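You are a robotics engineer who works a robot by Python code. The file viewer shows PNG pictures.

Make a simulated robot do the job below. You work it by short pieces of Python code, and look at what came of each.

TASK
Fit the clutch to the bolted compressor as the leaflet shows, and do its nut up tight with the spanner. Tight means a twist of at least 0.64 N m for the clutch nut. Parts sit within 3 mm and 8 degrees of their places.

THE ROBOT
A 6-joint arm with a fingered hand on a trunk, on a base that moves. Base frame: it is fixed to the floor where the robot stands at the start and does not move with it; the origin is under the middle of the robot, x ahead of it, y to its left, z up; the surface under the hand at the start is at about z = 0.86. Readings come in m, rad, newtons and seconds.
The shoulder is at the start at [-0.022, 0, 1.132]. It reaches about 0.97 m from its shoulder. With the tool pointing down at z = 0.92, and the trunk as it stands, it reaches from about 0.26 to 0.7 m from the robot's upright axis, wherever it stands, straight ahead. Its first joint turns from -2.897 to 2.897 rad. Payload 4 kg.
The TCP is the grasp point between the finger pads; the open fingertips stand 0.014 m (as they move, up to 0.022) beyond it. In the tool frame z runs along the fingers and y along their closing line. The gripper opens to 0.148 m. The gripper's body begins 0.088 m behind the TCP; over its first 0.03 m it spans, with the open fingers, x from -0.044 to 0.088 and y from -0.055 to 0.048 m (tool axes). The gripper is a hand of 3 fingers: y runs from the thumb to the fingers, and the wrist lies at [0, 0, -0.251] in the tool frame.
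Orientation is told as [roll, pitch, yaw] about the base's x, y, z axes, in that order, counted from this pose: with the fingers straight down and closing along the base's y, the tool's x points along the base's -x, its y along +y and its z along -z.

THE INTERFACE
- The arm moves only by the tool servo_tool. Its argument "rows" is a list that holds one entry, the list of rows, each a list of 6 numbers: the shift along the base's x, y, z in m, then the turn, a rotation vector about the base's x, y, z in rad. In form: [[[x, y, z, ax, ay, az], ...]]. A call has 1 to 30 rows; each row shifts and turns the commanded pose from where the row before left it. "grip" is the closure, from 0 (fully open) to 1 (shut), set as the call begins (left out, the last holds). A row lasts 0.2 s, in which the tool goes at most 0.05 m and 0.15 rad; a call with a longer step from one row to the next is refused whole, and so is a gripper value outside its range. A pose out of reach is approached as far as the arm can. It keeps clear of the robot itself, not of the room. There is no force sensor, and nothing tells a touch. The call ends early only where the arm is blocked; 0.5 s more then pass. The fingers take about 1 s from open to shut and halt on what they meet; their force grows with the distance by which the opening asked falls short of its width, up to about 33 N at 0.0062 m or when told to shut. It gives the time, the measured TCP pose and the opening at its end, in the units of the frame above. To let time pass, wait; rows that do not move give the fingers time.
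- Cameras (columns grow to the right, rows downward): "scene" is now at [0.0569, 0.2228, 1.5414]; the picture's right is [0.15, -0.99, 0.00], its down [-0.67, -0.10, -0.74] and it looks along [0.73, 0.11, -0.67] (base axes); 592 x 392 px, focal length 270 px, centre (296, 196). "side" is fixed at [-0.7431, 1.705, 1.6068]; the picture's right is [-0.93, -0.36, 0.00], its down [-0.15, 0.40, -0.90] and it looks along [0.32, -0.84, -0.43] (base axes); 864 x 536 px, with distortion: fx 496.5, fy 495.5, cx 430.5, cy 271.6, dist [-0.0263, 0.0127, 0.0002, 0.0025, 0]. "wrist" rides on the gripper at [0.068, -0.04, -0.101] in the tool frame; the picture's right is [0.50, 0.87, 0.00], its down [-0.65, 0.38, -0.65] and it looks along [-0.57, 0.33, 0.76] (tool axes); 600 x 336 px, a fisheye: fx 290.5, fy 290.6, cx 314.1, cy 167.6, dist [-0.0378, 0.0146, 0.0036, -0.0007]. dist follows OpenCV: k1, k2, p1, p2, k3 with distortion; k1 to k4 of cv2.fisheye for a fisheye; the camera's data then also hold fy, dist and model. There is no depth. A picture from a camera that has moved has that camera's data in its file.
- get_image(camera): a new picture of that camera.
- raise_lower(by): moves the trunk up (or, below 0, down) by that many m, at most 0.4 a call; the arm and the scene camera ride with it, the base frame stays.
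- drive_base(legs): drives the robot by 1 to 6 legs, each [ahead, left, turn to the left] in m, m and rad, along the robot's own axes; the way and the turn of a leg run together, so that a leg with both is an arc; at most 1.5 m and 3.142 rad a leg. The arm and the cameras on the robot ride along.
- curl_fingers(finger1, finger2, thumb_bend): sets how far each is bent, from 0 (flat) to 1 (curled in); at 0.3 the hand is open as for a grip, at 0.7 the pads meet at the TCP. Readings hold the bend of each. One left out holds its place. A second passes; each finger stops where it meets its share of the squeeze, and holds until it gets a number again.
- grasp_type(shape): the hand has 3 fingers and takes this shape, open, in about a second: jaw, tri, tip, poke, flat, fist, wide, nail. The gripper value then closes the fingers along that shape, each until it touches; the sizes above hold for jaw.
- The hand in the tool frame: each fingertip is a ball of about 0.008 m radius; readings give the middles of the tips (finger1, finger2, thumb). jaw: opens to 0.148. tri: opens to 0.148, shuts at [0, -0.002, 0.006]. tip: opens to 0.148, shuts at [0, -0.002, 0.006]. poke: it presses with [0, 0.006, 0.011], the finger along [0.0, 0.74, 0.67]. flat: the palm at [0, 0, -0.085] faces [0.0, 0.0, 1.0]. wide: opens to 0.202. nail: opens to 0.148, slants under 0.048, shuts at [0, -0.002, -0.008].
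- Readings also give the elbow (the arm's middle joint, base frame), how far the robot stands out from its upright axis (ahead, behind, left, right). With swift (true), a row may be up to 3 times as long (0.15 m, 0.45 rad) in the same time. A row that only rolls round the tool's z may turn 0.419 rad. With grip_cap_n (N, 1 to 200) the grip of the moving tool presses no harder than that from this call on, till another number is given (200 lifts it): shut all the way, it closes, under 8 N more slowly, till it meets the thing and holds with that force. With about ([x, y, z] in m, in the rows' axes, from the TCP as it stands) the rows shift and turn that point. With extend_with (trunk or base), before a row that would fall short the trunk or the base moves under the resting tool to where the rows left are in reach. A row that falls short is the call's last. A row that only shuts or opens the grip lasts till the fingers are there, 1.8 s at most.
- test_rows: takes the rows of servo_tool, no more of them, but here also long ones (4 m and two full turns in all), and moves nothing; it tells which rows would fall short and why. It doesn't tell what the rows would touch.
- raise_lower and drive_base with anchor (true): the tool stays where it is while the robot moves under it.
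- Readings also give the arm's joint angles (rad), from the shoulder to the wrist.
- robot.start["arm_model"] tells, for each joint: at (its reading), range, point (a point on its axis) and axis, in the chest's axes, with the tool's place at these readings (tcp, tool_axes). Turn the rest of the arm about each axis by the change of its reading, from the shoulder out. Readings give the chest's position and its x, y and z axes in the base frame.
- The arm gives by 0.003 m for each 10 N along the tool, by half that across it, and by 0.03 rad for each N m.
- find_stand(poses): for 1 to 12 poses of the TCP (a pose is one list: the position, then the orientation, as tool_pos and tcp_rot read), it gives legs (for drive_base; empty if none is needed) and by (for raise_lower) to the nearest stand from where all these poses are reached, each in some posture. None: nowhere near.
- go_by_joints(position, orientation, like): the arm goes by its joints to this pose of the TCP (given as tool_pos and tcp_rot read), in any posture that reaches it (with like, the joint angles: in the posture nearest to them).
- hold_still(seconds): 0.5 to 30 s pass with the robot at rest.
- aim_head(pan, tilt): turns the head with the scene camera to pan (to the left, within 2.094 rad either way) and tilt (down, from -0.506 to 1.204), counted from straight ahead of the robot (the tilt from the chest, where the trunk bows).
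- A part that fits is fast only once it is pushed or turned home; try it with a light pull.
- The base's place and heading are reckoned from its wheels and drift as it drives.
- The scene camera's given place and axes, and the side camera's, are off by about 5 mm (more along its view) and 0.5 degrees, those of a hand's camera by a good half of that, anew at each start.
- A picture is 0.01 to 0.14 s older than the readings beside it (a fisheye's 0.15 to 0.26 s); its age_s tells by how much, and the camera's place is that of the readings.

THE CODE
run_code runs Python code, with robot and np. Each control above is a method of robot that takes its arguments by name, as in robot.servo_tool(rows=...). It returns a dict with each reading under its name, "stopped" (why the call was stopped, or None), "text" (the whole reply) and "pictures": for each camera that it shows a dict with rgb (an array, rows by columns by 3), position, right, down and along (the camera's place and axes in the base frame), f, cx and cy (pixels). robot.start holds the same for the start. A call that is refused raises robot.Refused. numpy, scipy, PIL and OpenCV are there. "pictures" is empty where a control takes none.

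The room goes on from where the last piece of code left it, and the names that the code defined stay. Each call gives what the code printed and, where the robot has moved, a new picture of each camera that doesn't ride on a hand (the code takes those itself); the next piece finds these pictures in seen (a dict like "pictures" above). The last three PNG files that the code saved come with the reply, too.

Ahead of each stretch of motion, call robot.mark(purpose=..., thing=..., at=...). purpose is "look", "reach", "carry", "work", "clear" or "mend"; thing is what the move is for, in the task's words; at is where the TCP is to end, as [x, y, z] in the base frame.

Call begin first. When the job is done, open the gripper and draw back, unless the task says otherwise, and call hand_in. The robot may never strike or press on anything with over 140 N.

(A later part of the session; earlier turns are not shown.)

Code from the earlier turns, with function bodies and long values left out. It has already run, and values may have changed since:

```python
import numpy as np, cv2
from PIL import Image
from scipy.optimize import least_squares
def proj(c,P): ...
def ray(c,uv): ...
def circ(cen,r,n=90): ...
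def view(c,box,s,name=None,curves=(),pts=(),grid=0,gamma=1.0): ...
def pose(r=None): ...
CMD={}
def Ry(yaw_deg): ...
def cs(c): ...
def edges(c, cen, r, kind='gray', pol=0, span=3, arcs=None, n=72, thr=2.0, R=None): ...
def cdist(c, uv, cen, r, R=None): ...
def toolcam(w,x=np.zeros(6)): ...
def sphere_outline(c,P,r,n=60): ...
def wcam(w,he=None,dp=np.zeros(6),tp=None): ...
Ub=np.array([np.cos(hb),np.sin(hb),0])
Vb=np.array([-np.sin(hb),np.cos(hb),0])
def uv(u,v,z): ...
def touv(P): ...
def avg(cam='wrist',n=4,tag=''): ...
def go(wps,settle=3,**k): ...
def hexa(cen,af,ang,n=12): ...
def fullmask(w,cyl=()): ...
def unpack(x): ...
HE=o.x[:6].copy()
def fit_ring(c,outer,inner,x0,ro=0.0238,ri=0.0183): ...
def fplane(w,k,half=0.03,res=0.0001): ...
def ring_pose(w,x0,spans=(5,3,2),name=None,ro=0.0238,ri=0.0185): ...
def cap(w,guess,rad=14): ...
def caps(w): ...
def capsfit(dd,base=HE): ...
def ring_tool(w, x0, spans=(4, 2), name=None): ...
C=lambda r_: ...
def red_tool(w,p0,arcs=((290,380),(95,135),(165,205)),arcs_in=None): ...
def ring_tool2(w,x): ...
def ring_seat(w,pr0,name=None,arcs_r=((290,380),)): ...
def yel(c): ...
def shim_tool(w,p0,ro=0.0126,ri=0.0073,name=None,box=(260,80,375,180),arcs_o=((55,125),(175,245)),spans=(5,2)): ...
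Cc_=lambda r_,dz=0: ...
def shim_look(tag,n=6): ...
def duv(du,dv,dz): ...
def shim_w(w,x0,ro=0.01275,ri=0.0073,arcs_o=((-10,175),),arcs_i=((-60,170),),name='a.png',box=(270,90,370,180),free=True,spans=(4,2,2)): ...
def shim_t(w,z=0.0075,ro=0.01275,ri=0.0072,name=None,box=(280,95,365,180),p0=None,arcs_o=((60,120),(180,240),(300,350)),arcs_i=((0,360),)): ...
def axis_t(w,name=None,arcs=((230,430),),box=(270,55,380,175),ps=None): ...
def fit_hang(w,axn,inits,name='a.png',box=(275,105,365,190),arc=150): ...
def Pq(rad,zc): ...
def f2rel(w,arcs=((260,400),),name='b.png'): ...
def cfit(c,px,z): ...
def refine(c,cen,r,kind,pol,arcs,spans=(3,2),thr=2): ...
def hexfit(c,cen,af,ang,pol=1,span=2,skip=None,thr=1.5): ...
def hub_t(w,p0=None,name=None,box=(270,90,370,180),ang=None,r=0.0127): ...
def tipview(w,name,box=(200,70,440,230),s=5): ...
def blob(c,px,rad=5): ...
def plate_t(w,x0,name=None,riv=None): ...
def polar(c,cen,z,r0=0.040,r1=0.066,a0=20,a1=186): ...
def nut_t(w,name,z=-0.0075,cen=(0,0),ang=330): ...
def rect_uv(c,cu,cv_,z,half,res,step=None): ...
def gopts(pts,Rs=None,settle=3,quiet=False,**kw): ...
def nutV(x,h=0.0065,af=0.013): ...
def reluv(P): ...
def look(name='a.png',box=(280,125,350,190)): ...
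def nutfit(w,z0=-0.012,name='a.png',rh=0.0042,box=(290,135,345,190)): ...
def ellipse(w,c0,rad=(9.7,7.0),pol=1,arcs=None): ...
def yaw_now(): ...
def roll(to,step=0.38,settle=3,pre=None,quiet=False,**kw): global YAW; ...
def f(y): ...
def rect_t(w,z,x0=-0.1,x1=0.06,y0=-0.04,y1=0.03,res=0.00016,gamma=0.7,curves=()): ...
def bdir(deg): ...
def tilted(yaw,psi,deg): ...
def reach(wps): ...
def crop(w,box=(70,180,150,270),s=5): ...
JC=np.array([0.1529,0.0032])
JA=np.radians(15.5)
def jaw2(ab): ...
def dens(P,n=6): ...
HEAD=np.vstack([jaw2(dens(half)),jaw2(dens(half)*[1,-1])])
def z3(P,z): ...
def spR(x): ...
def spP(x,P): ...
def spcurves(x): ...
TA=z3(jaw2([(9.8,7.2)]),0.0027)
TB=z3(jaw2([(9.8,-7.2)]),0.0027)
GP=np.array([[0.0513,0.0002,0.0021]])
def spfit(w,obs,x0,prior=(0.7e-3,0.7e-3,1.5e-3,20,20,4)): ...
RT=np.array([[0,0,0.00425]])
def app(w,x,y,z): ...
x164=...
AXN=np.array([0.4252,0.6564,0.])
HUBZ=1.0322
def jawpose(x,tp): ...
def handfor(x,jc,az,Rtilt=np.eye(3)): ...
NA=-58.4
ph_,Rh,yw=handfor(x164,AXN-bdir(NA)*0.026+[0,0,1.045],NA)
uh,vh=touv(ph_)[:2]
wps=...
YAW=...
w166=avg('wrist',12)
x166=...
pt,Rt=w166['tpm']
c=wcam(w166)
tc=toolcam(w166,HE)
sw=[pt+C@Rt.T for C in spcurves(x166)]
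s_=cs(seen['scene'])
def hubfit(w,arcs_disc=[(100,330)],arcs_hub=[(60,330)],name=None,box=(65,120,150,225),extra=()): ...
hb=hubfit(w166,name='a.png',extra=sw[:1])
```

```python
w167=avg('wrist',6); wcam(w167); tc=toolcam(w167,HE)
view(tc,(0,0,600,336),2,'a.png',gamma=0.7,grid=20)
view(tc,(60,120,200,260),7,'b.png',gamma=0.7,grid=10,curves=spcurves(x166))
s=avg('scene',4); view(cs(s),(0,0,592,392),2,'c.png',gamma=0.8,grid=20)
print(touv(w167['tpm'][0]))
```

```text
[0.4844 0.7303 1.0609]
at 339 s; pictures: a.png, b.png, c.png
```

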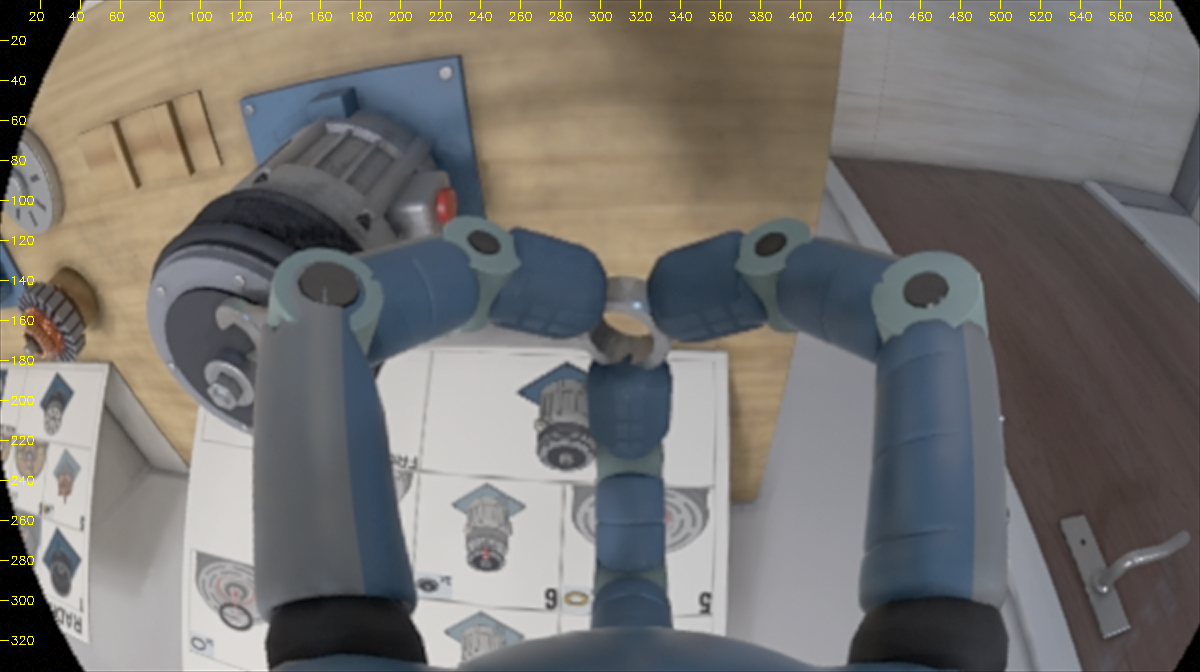

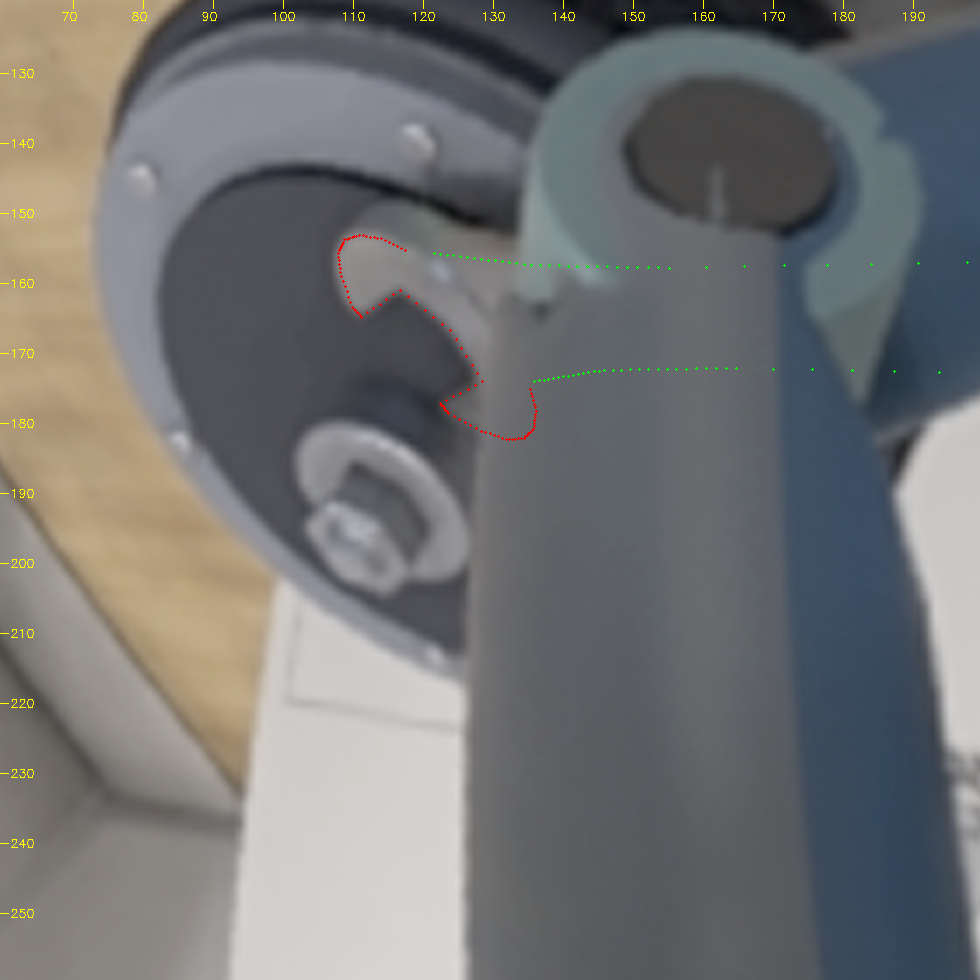

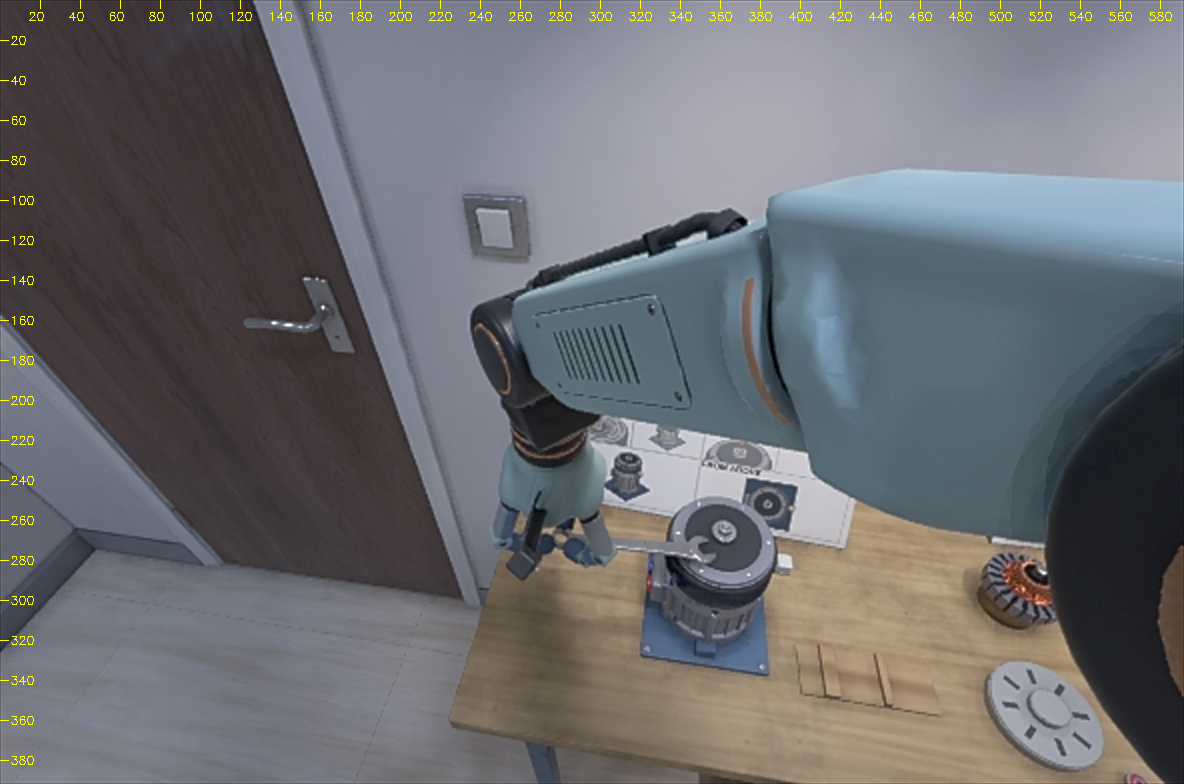

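```python
robot.mark(purpose='carry',thing='spanner',at=[0.343,0.802,1.066])
jc=hb-0.0150*bdir(NA); jc[2]=1.035
p1,R1,yw1=handfor(x166,jc,NA); p0=CMD['p'].copy(); print('target uv',touv(p1),'yaw',yw1,'from',touv(p0),YAW)
zs=np.array([1.5,5,10,14.5,17,18,18,18])/1000; fs=np.array([0,0.02,0.1,0.27,0.52,0.78,0.95,1.0])
pts=[np.r_[p0[:2]+(p1[:2]-p0[:2])*f,p0[2]+z] for z,f in zip(zs,fs)]; Rs=[Ry(YAW+(yw1-YAW)*f) for f in fs]
if reach([(pts[3],Rs[3]),(pts[-1],Rs[-1])]):
    gopts(pts,Rs,settle=0); YAW=yw1
    pm,Rm=pose(); jn,az,pit=jawpose(x166,(pm,Rm)); e=(jc-jn); e[2]=0; print('jaw err mm uv',round(e@Ub*1000,1),round(e@Vb*1000,1),az)
    e=np.clip(e,-0.003,0.003); p2=CMD['p'].copy()
    gopts([p2+e*f+[0,0,-z] for f,z in [(0.4,0.0005),(0.9,0.002),(1,0.005),(1,0.008),(1,0.010)]],settle=2)
w168=avg('wrist',6); wcam(w168); tc=toolcam(w168,HE)
view(tc,(70,130,170,230),10,'a.png',gamma=0.7,grid=5,curves=spcurves(x166))
view(tc,(270,120,360,210),10,'b.png',gamma=0.7,grid=5,curves=spcurves(x166))
print(touv(w168['tpm'][0]))
```

```text
target uv [0.4888 0.7197 1.0679] yaw -16.766114558742743 from [0.4822 0.7331 1.0605] -20.884578736815584
every row is in reach
t: 340.3 | tool_pos: [0.3461, 0.7968, 1.0775] | tcp_rot: [0.0, 0.002, -0.301] | width: 0.0157 | bend: [0.73, 0.72, 0.59] | joint angles: [-0.691, 0.236, 0.0, 1.778, -0.094, 1.035, -0.349] | robot x, y, heading: [0.0491, 0.449, 0.182] | stopped: None
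   err mm [ 1.2 -1.9 -1. ] rot mrad [ 1.  2. -8.]
jaw err mm uv 0.4 2.5 -58.89559918355535
t: 342.0 | tool_pos: [0.3464, 0.8016, 1.0686] | tcp_rot: [-0.001, 0.0, -0.301] | width: 0.0157 | bend: [0.73, 0.72, 0.59] | joint angles: [-0.695, 0.251, 0.0, 1.784, -0.096, 1.014, -0.342] | robot x, y, heading: [0.0491, 0.449, 0.182] | stopped: None
   err mm [1.6 0.4 0.1] rot mrad [-1.  0. -8.]
[0.4906 0.7217 1.0681]
at 342 s; pictures: scene, side, a.png, b.png
```

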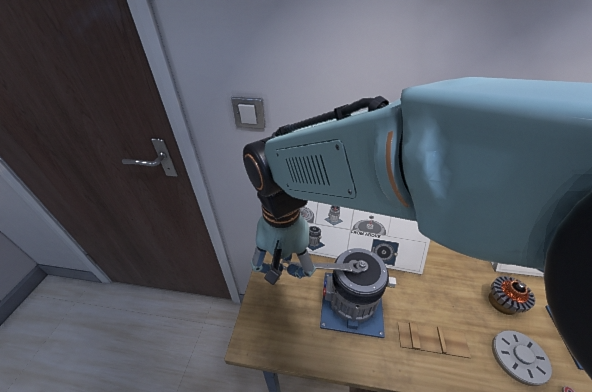

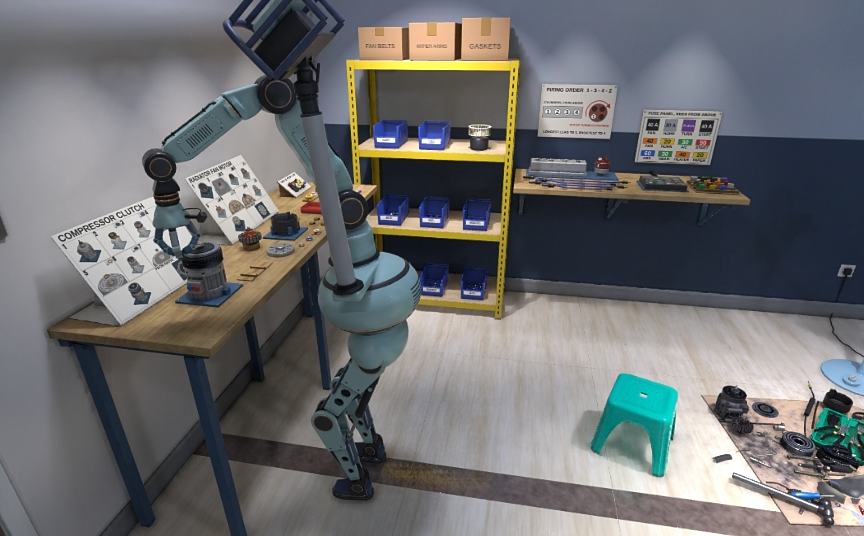

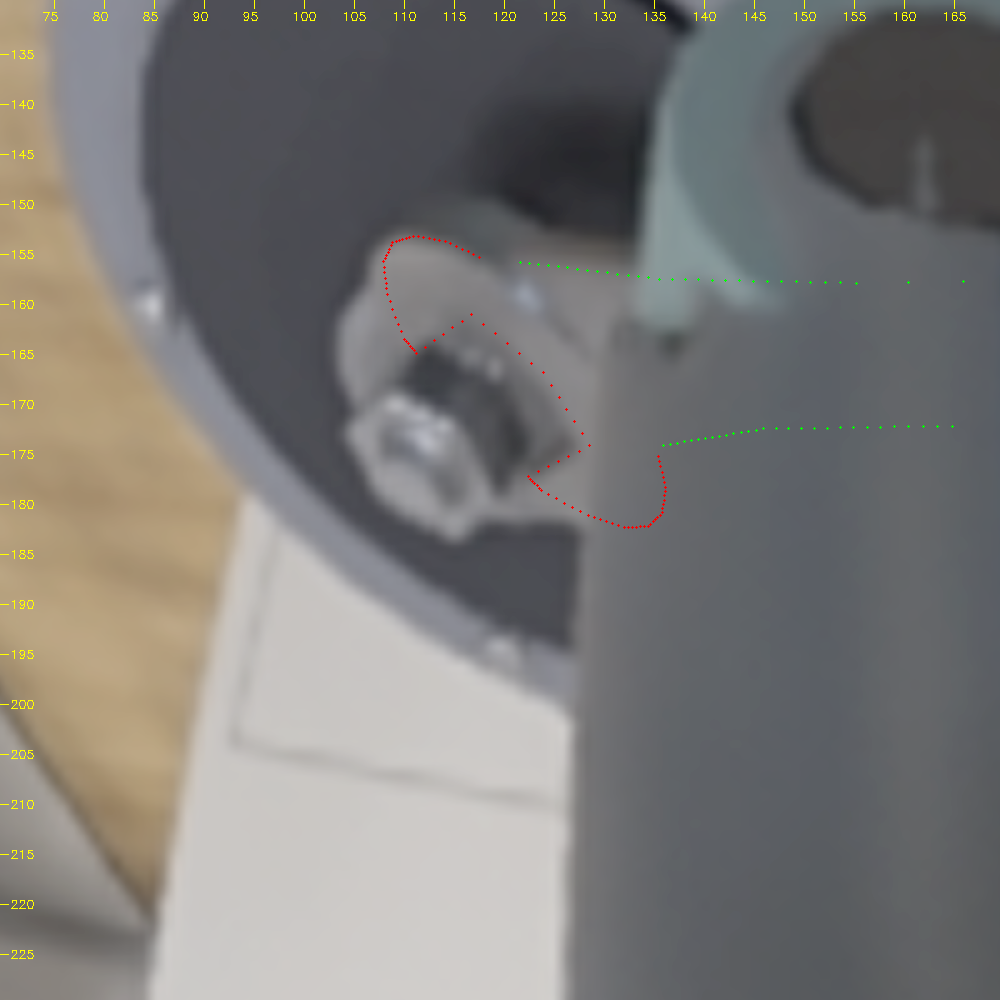

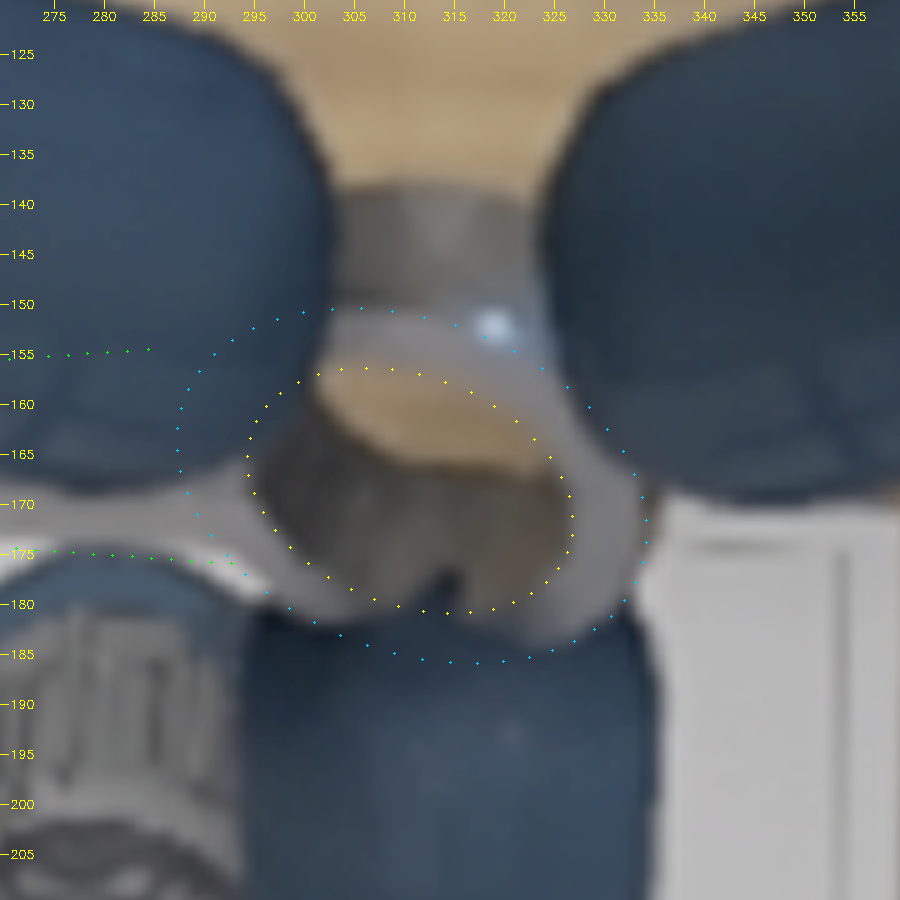

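```python
w168=avg('wrist',12); wcam(w168); tc=toolcam(w168,HE)
def enh(w,box,s=16,lo=60,k=2.2,curves=(),cam=None):
    im=view(cam or toolcam(w,HE),box,s,None,gamma=0.7); g=np.clip((im.astype(float)-lo)*k,0,255).astype(np.uint8)
    d=dict(cam or toolcam(w,HE)); im2=view(d,box,s,None,gamma=0.7,grid=5,curves=curves); m=np.any(im2!=im,axis=2); g[m]=im2[m]; return g
Image.fromarray(enh(w168,(95,140,140,190),20,lo=80,k=2.2)).save('a.png')
hb2=hubfit(w168,name='b.png',box=(75,120,150,205))
print(jawpose(x166,w168['tpm']), touv(jawpose(x166,w168['tpm'])[0]))
view(cs(avg('scene',8)),(300,240,400,300),11,'c.png',gamma=0.8,grid=10)
```

```text
hub uv [0.5398 0.5651] dz -0.03 34 18 0.35
(array([0.4149, 0.6678, 1.0355]), np.float64(-58.86804119152951), np.float64(-14.81648569239945)) [0.533  0.5779 1.0355]
at 342 s; pictures: a.png, b.png, c.png
```

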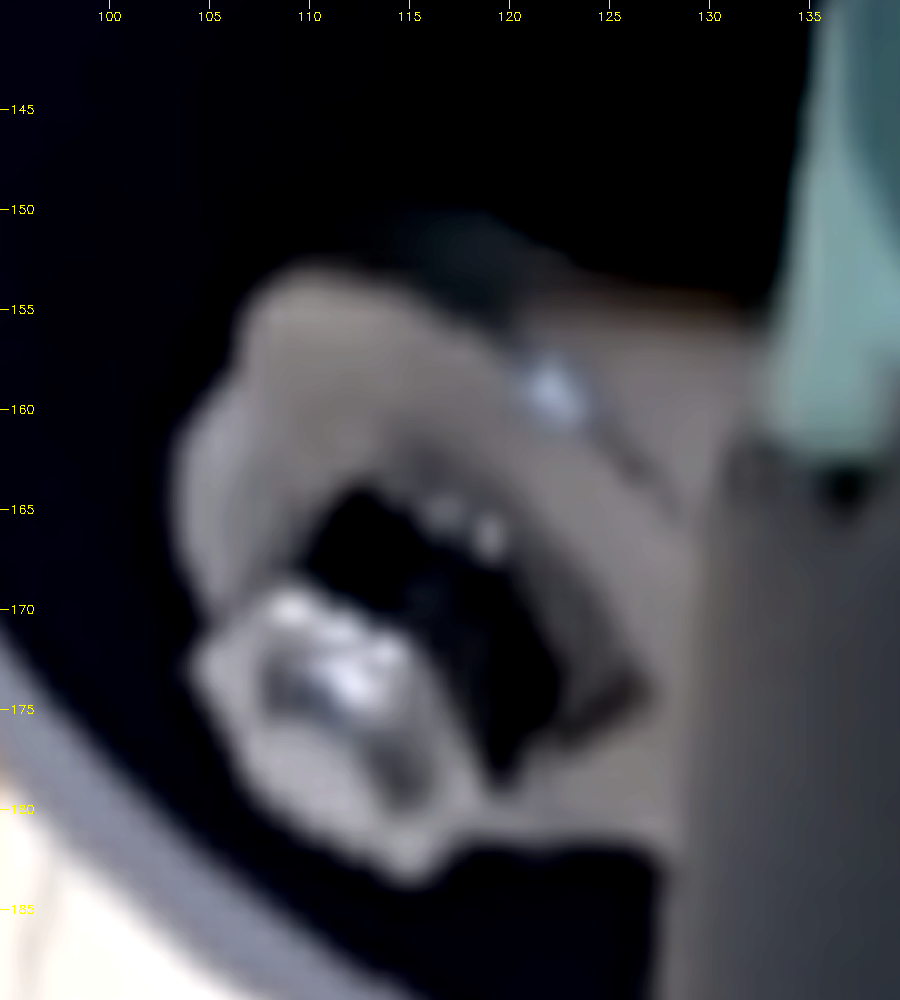

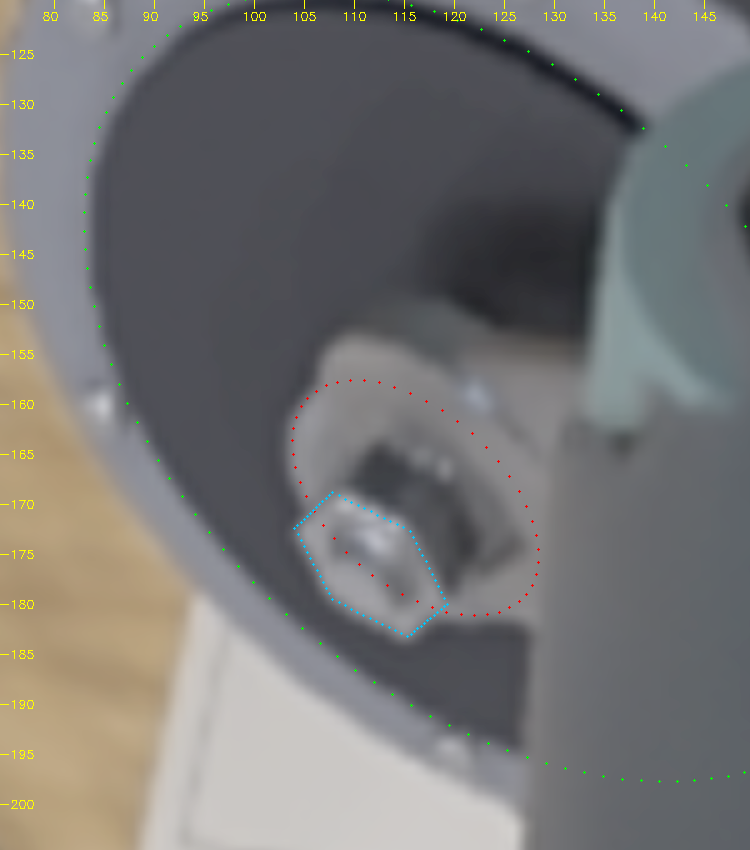

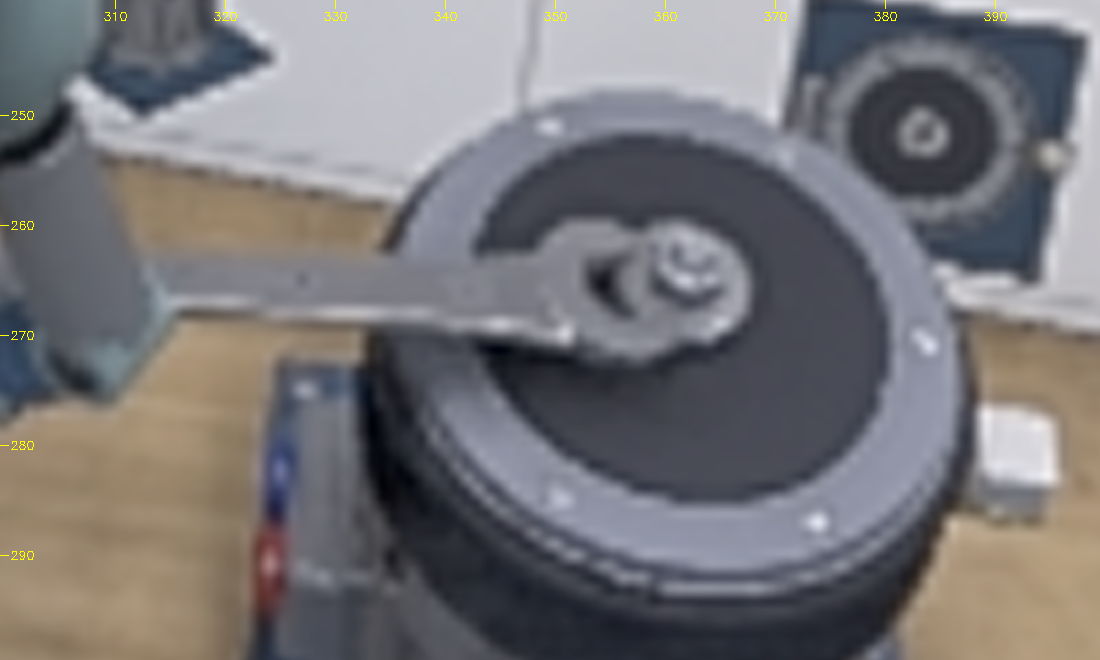

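```python
robot.mark(purpose='carry',thing='spanner',at=[0.343,0.807,1.029])
hb=hb2.copy(); jc=hb-0.0140*bdir(NA)
def xd(d): x=x166.copy(); x[4]=d; return x
def hp(d):
    j=jc.copy(); j[2]=HUBZ+0.0027*np.cos(np.radians(d))+0.0098*np.sin(np.radians(d))
    return handfor(xd(d),j,NA)
pA,_,ywA=hp(14.6); pB,RB,ywB=hp(0.4); print(touv(pA),ywA,touv(pB),ywB,'cmd',touv(CMD['p']))
p0=CMD['p'].copy(); n=10; fs=[(1-np.cos(np.pi*(i+1)/n))/2 for i in range(n)]
off=p0-pA; pts=[hp(14.6+(0.4-14.6)*f)[0]+off*(1-f) for f in fs]; Rs=[Ry(YAW+(ywB-YAW)*f) for f in fs]
if reach([(pts[-1],Rs[-1])]):
    gopts(pts,Rs,settle=3); YAW=ywB
w169=avg('wrist',10); wcam(w169); tc=toolcam(w169,HE)
view(tc,(50,150,150,250),10,'a.png',gamma=0.7,grid=5,curves=spcurves(xd(0.4)))
view(tc,(270,120,360,210),10,'b.png',gamma=0.7,grid=5,curves=spcurves(xd(0.4)))
view(cs(avg('scene',8)),(260,235,400,305),8,'c.png',gamma=0.8,grid=10)
print(touv(w169['tpm'][0]))
```

```text
[0.4887 0.7208 1.0684] -16.716471903879437 [0.486  0.7252 1.0286] -16.21252525922778 cmd [0.4892 0.7222 1.0685]
every row is in reach
t: 344.6 | tool_pos: [0.3429, 0.801, 1.0293] | tcp_rot: [-0.002, -0.003, -0.293] | width: 0.0172 | bend: [0.71, 0.72, 0.58] | joint angles: [-0.698, 0.3, 0.0, 1.838, -0.108, 0.911, -0.333] | robot x, y, heading: [0.0491, 0.4489, 0.182] | stopped: None
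   err mm [ 1.8 -2.6  0.7] rot mrad [ -3.  -2. -10.]
[0.4868 0.7227 1.0288]
at 345 s; pictures: scene, side, a.png, b.png, c.png
```

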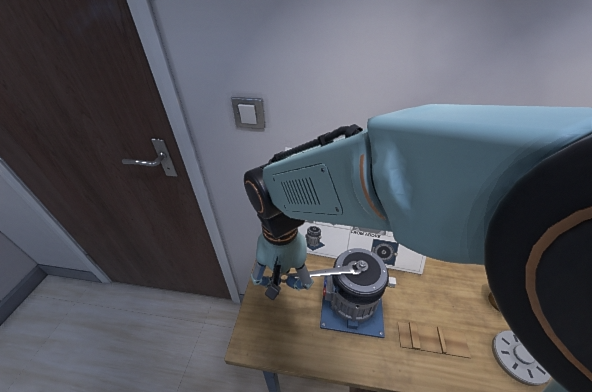

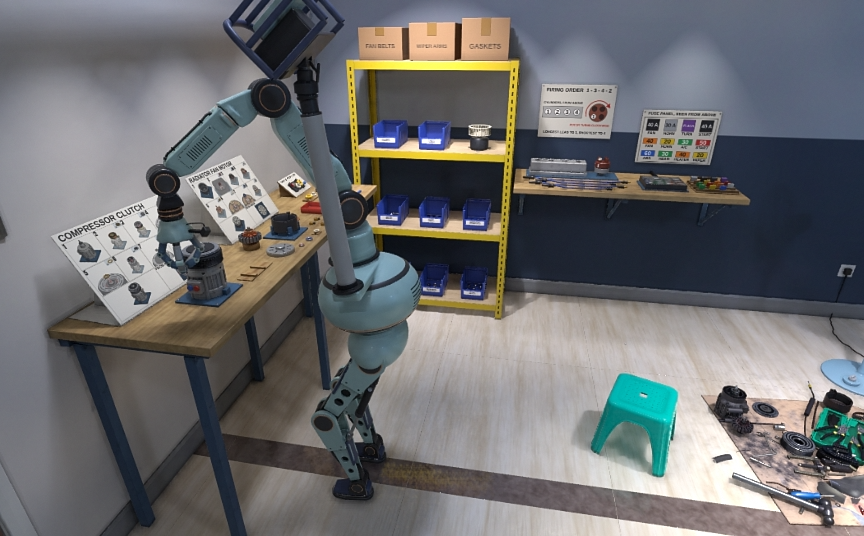

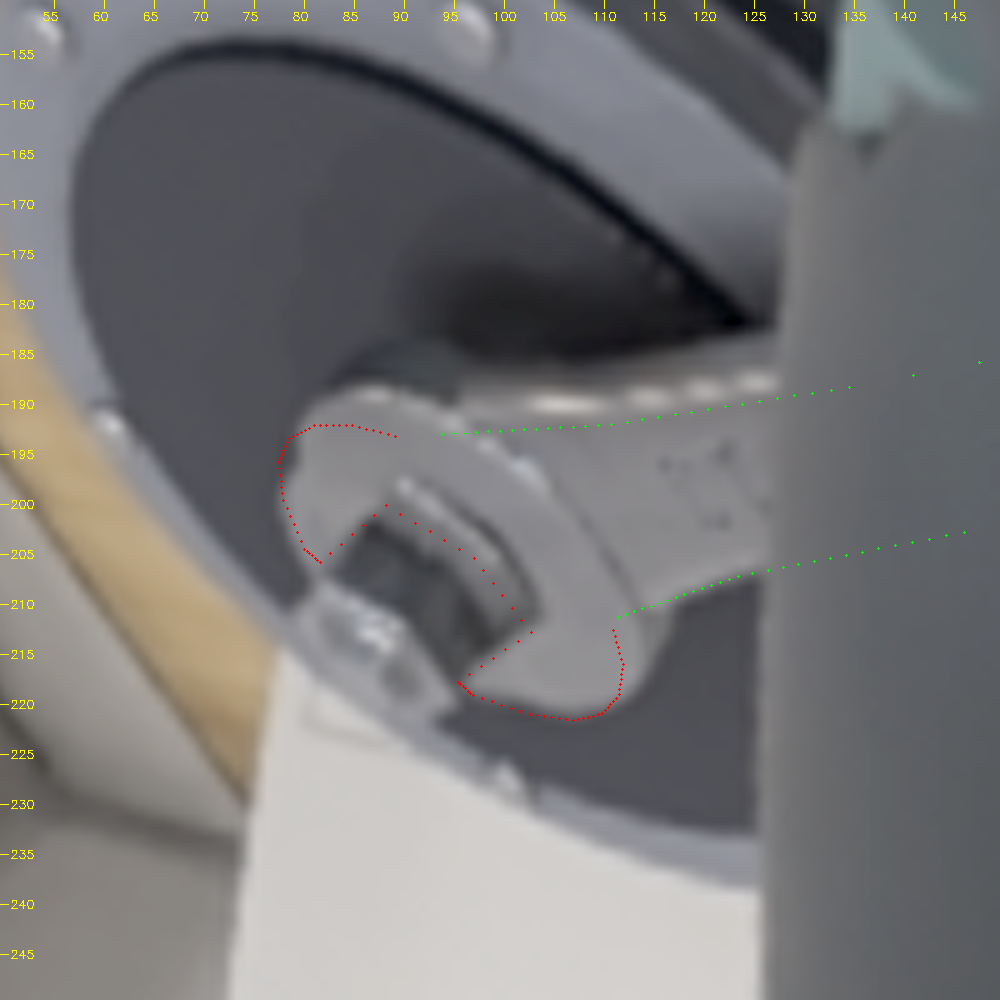

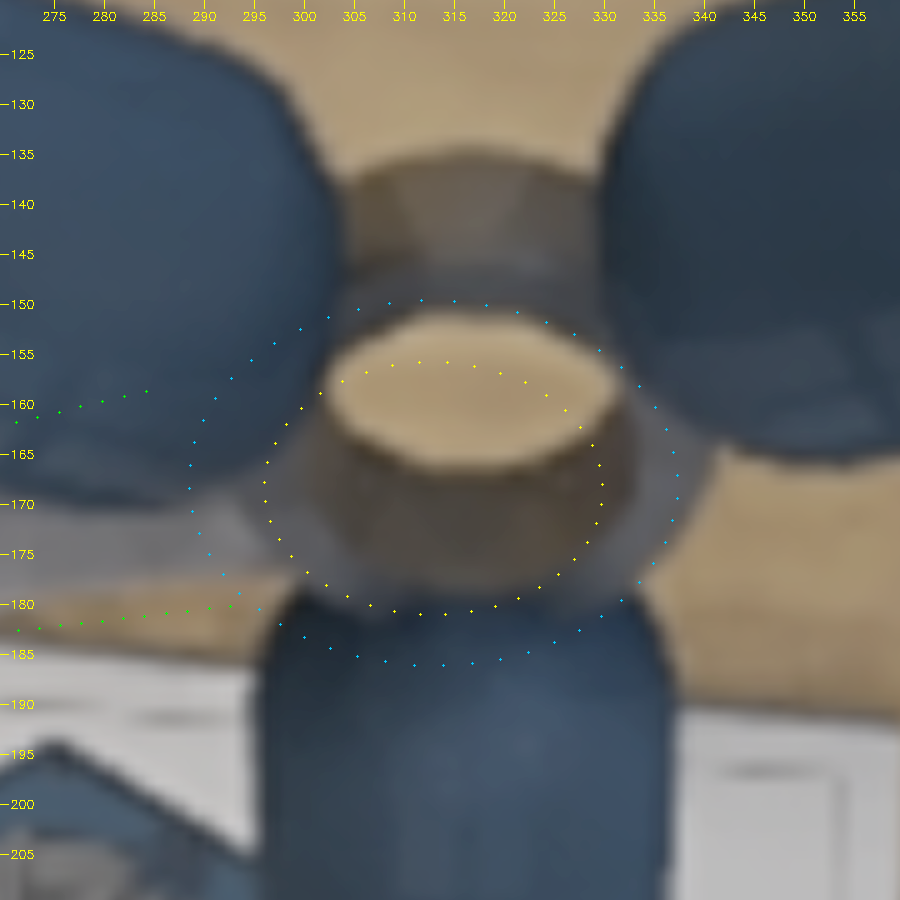

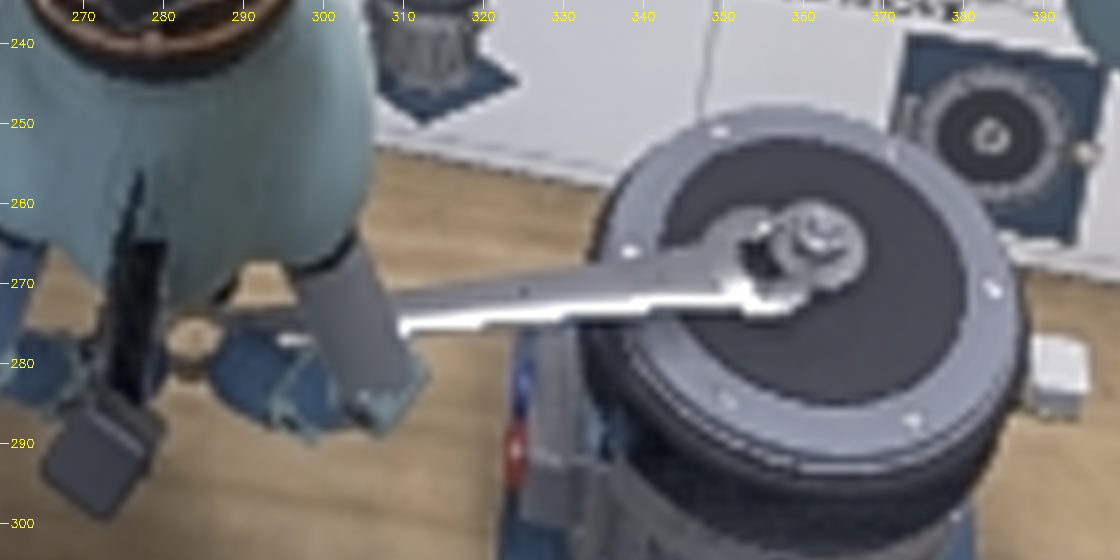

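```python
Image.fromarray(enh(w169,(70,180,120,230),19,lo=80,k=2.4)).save('a.png')
Image.fromarray(enh(w169,(190,135,350,205),7,lo=30,k=1.6)).save('b.png')
tc=toolcam(w169,HE); print([proj(tc,spP(xd(0.4),P))[0].round(1) for P in (TB,TA,RT,GP)])
hb3=hubfit(w169,name='c.png',box=(50,148,135,240),arcs_hub=[(250,260)])
```

```text
[array([ 81.1, 205.4]), array([ 95.7, 218.1]), array([312.8, 168.8]), array([209.7, 183.8])]
Traceback (most recent call last):
  File "code210", line 7, in hubfit
    o=least_squares(f,np.r_[cen[:2],0],loss='soft_l1',f_scale=0.3,x_scale=1e-3); cen=np.r_[o.x[:2],0]
  File "code210", line 6, in f
    def f(y): return np.r_[cdist(c,e1,np.r_[y[:2],1.0227+y[2]],0.0414),cdist(c,e2,np.r_[y[:2],HUBZ+y[2]],0.0123),y[2]/0.0004]
                                                                       ~~~~~^^^^^^^^^^^^^^^^^^^^^^^^^^^^^^^^^^^^
  File "code9", line 32, in cdist
    d=ray(c,uv); nrm=R[:,2]; t=((cen-c['position'])@nrm)/(d@nrm); X=c['position']+d*t[:,None]-cen
  File "code3", line 21, in ray
    x=(uv[:,0]-c['cx'])/c['f'];y=(uv[:,1]-c['cy'])/fy
       ~~^^^^^
IndexError: index 0 is out of bounds for axis 1 with size 0
at 345 s; pictures: a.png, b.png
```

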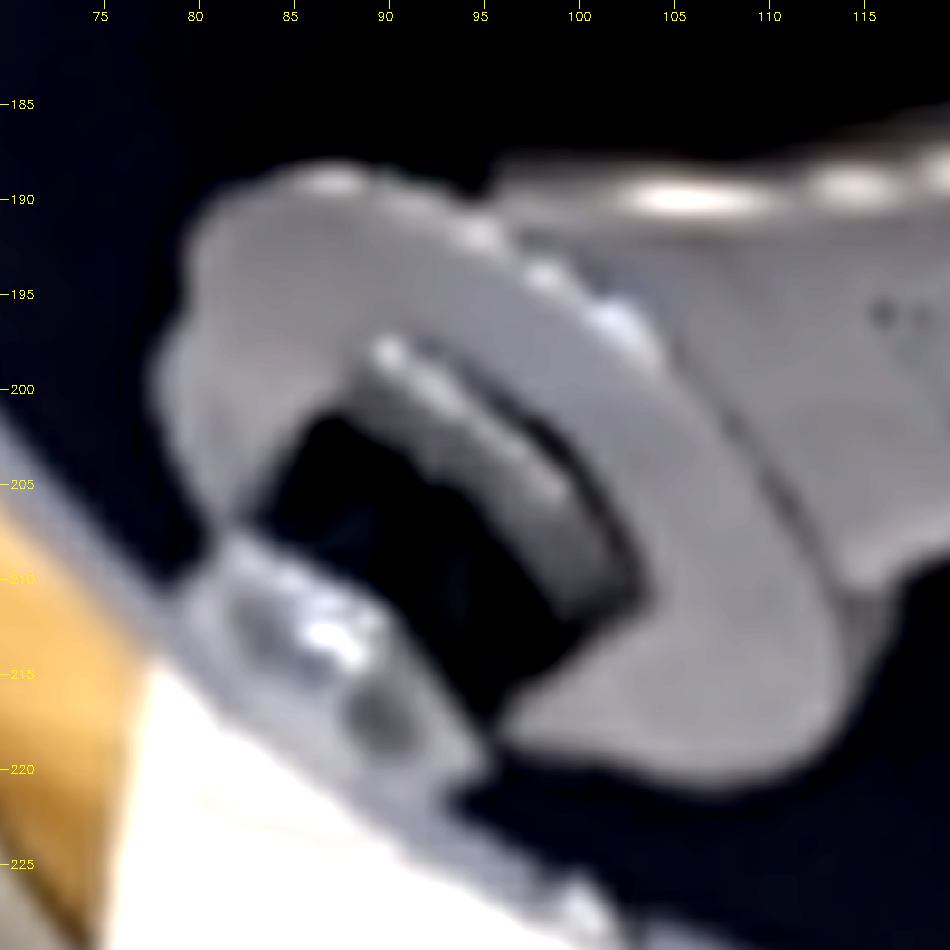

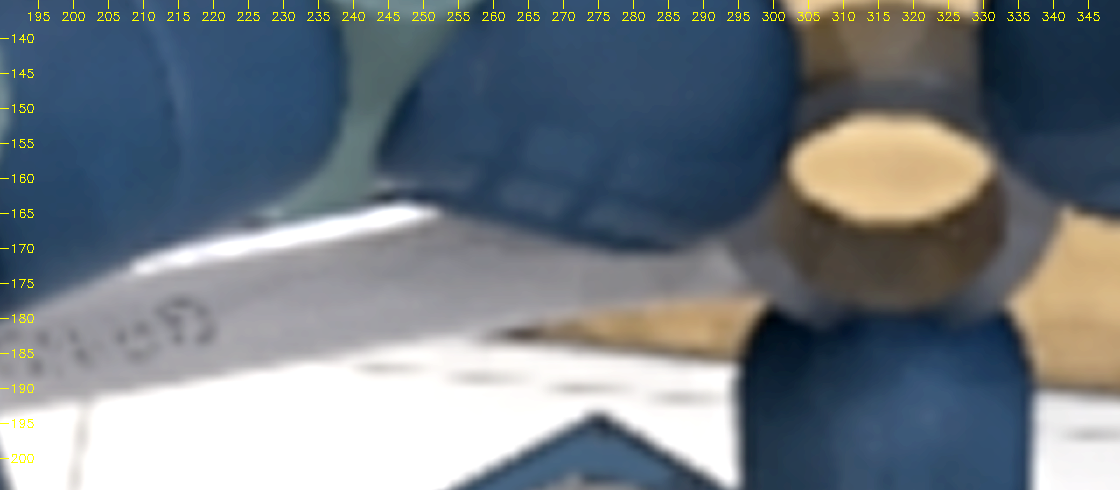

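```python
x169=spfit(w169,[(TB,(82.4,203.3)),(TA,(96.5,217.6)),(RT,(316.8,164.5)),(GP,(215.8,180.7))],[-0.0008,-0.0008,-0.007,226.9,0.5,0])
def discfit(w,name=None,box=(50,148,135,240),extra=(),nut=42.4,arcs=[(0,360)],xmax=124,nz=1.0398):
    c=wcam(w); cen=AXN.copy()
    for sp in (4,2,2):
        e1=edges(c,cen+[0,0,1.0227],0.0414,'gray',1,sp,arcs,thr=2); e1=e1[e1[:,0]<xmax]
        def f(y): return np.r_[cdist(c,e1,np.r_[y[:2],1.0227+y[2]],0.0414),y[2]/0.0004]
        o=least_squares(f,np.r_[cen[:2],0],loss='soft_l1',f_scale=0.3,x_scale=1e-3); cen=np.r_[o.x[:2],0]
    print('axis uv',touv(cen)[:2].round(4),'dz',round(o.x[2]*1000,2),len(e1),np.median(np.abs(o.fun)).round(2))
    if name: view(c,box,10,name,gamma=0.7,grid=5,curves=list(extra)+[circ(cen+[0,0,HUBZ],0.0123,50),circ(cen+[0,0,1.0227],0.0414,120),hexa(cen+[0,0,nz],0.013,nut)])
    return cen
pt,Rt=w169['tpm']
hb3=discfit(w169,'a.png',extra=[pt+spcurves(x169)[0]@Rt.T])
j,az,pit=jawpose(x169,w169['tpm']); d=hb3-j; print('jaw',touv(j),az,pit,'along',d@bdir(NA)*1000,'lat',d@bdir(NA+90)*1000, 'ring',touv(pt+Rt@x169[:3]))
```

```text
fit [-1.2  0.5 -4.5] [227.3  -0.3   3.6] res [ 0.3  0.3  0.1 -0.2  0.7  0.1 -1.3 -0.3]
axis uv [0.5367 0.5701] dz -0.0 14 0.55
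jaw [0.5312 0.5759 1.0349] -59.36348432586828 1.4537383271767312 along 7.796643977006266 lat 1.6076401357094081 ring [0.4881 0.7226 1.0333]
at 345 s; pictures: a.png
```

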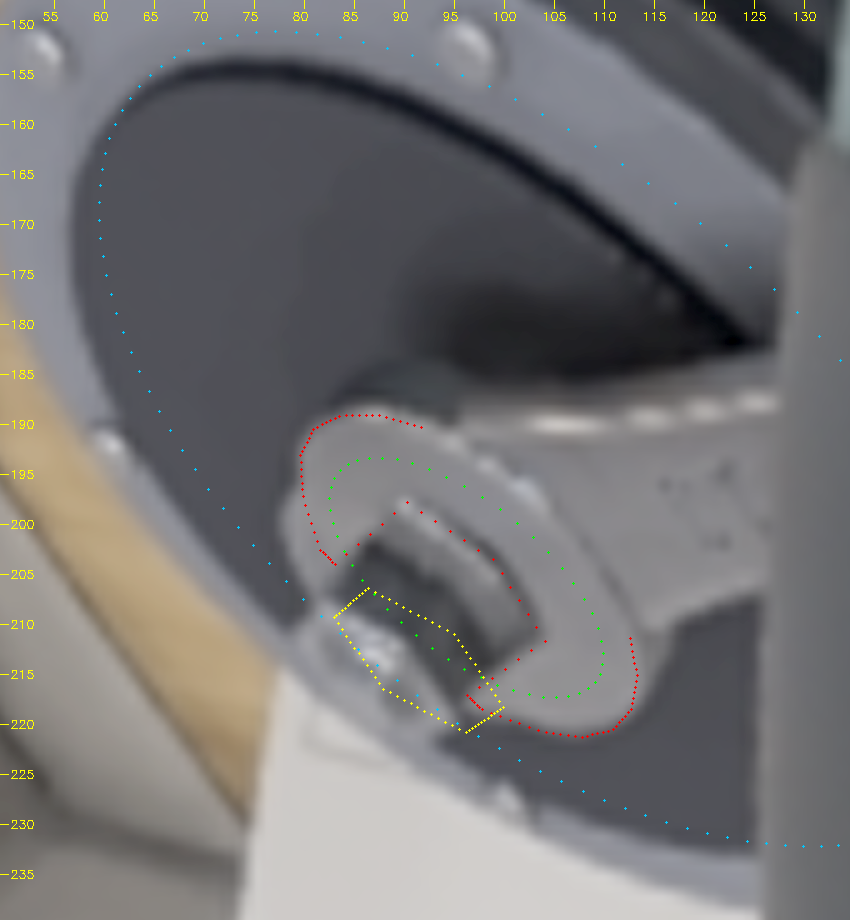

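```python
def onz(c,px,z):
    d=ray(c,np.atleast_2d(np.array(px,float))); return c['position']+d*((z-c['position'][2])/d[:,2])[:,None]
c=wcam(w169)
Q=onz(c,[(78.3,211.0),(81.6,207.2),(90.3,211.3),(95.3,219.8),(92.3,222.6)],1.0398); print(np.array([touv(q) for q in Q]))
e1=np.array([(56.7,171),(57.8,163),(59,181),(63.5,191.5),(70,202),(77,210.5),(105,229),(115,232.3),(123,233.2),(64,156.5),(75,155.5),(90,159.5),(105,168.3),(118,178.5)])
o=least_squares(lambda y: np.r_[cdist(c,e1,np.r_[y[:2],1.0227+y[2]],0.0414),y[2]/0.001],np.r_[AXN[:2],0],x_scale=1e-3); print(touv(np.r_[o.x[:2],0]),o.x[2],o.fun.round(1))
cen=np.r_[o.x[:2],0]
view(c,(50,148,135,240),10,'a.png',gamma=0.7,grid=5,curves=[pt+spcurves(x169)[0]@Rt.T,circ(cen+[0,0,HUBZ],0.0123,50),circ(cen+[0,0,1.0227],0.0414,120),hexa(cen+[0,0,1.0398],0.013,42.4)])
d=cen-j; print('along',d@bdir(NA)*1000,'lat',d@bdir(NA+90)*1000)
```

```text
[[0.536  0.5561 1.0398]
 [0.5309 0.5635 1.0398]
 [0.534  0.5708 1.0398]
 [0.5431 0.5701 1.0398]
 [0.5474 0.564  1.0398]]
[0.541  0.5623 0.    ] -0.00045670281158992484 [ 0.3 -0.4  1.   0.8  0.2 -0.5 -0.2 -0.1  0.4 -0.7  0.1  0.1  0.5  0.4 -0.5]
along 16.69497563591928 lat 1.2108654011889237
at 345 s; pictures: a.png
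```

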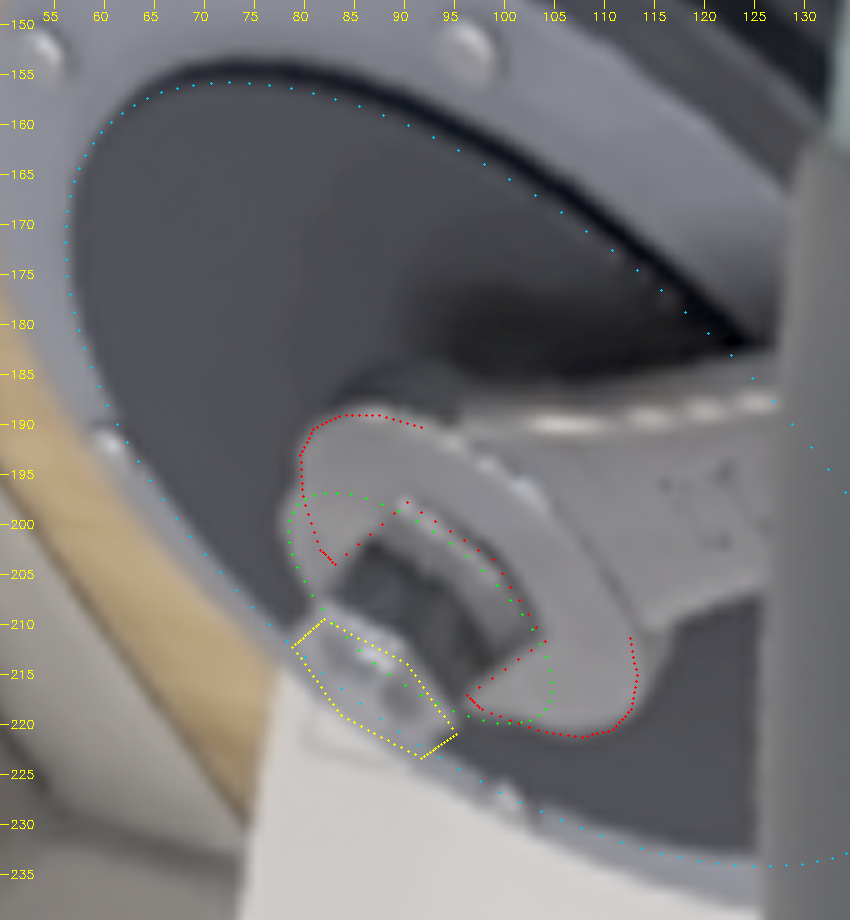

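```python
ca,sa=np.cos(JA),np.sin(JA); Hj=(HEAD-np.array(JC).ravel()[:2])@np.array([[ca,-sa],[sa,ca]])
print((Hj[::3]*1000).round(1).tolist())
Image.fromarray(rect_uv(c,0.535,0.572,1.0376,0.03,0.00007)).save('a.png')
```

```text
[[-7.5, 0.0], [-6.0, 3.4], [-4.5, 6.8], [2.7, 6.8], [9.8, 6.8], [9.8, 7.6], [9.8, 8.3], [7.9, 10.2], [6.0, 12.0], [4.0, 13.1], [2.0, 14.2], [-0.0, 14.6], [-2.0, 14.9], [-4.0, 14.6], [-6.0, 14.3], [-8.0, 13.4], [-10.0, 12.5], [-11.5, 11.2], [-13.0, 10.0], [-6.5, -2.3], [-5.0, -5.7], [0.3, -6.8], [7.4, -6.8], [9.8, -7.3], [9.8, -8.0], [8.5, -9.5], [6.6, -11.4], [4.7, -12.7], [2.7, -13.8], [0.7, -14.4], [-1.3, -14.8], [-3.3, -14.7], [-5.3, -14.4], [-7.3, -13.7], [-9.3, -12.8], [-11.0, -11.7], [-12.5, -10.4]]
at 345 s; pictures: a.png
```

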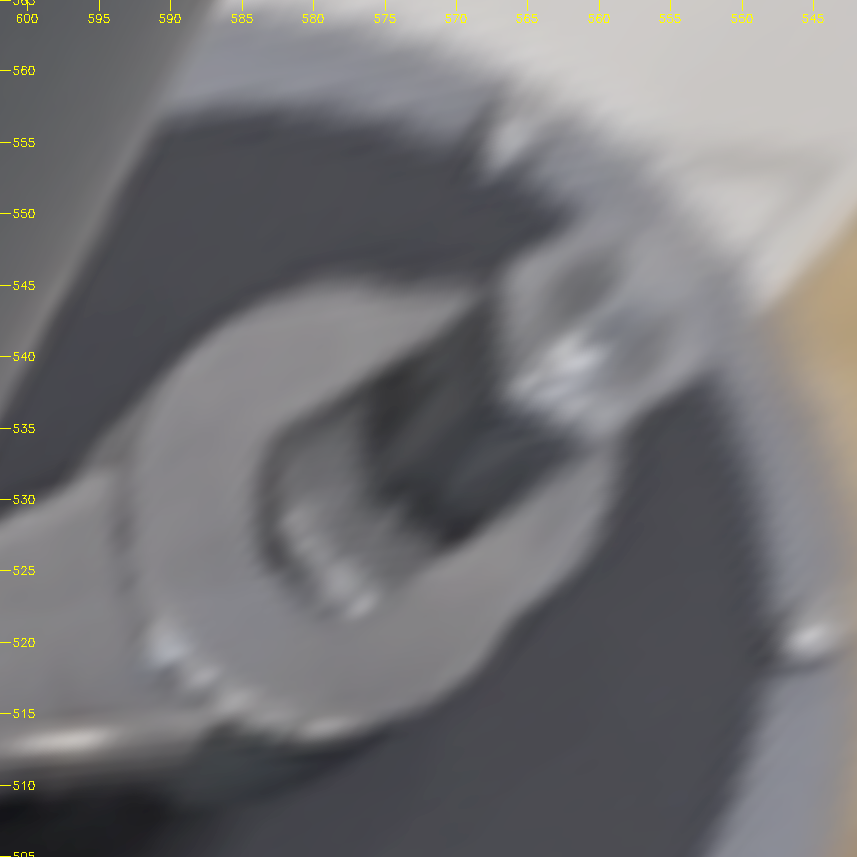

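```python
jc=j+0.0177*bdir(NA)+0.0007*bdir(NA+90)
pB,RB,ywB=handfor(x169,jc,NA); pB[2]=1.0305; print(touv(pB),ywB,touv(CMD['p']),YAW)
robot.mark(purpose='work',thing='spanner onto the clutch nut',at=[float(a) for a in pB])
p0=CMD['p'].copy(); n=8; fs=[(1-np.cos(np.pi*(i+1)/n))/2 for i in range(n)]
# take up the lateral offset first, then run along the jaw's axis
dd=pB-p0; al=bdir(NA)*(dd@bdir(NA)); la=dd-al
pts=[p0+al*f+la*min(1,f*3) for f in fs]; Rs=[Ry(YAW+(ywB-YAW)*min(1,f*3)) for f in fs]
if reach([(pts[-1],Rs[-1])]):
    gopts(pts,Rs,settle=3); YAW=ywB
w170=avg('wrist',10); c=wcam(w170); tc=toolcam(w170,HE); print(touv(w170['tpm'][0]))
view(tc,(50,150,150,250),10,'a.png',gamma=0.7,grid=5,curves=spcurves(x169))
Image.fromarray(rect_uv(c,0.538,0.568,1.0376,0.03,0.00007)).save('b.png')
view(cs(avg('scene',8)),(270,235,400,305),8,'c.png',gamma=0.8,grid=10)
```

```text
[0.4942 0.7072 1.0305] -15.762187549729397 [0.486  0.7252 1.0286] -16.21252525922778
every row is in reach
t: 346.9 | tool_pos: [0.3535, 0.7877, 1.0302] | tcp_rot: [-0.007, -0.004, -0.281] | width: 0.0171 | bend: [0.71, 0.72, 0.59] | joint angles: [-0.66, 0.29, 0.0, 1.847, -0.108, 0.913, -0.38] | robot x, y, heading: [0.0491, 0.4489, 0.182] | stopped: None
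   err mm [ 1.   0.2 -0.3] rot mrad [-8. -2. -6.]
[0.495  0.7073 1.0305]
at 347 s; pictures: scene, side, a.png, b.png, c.png
```

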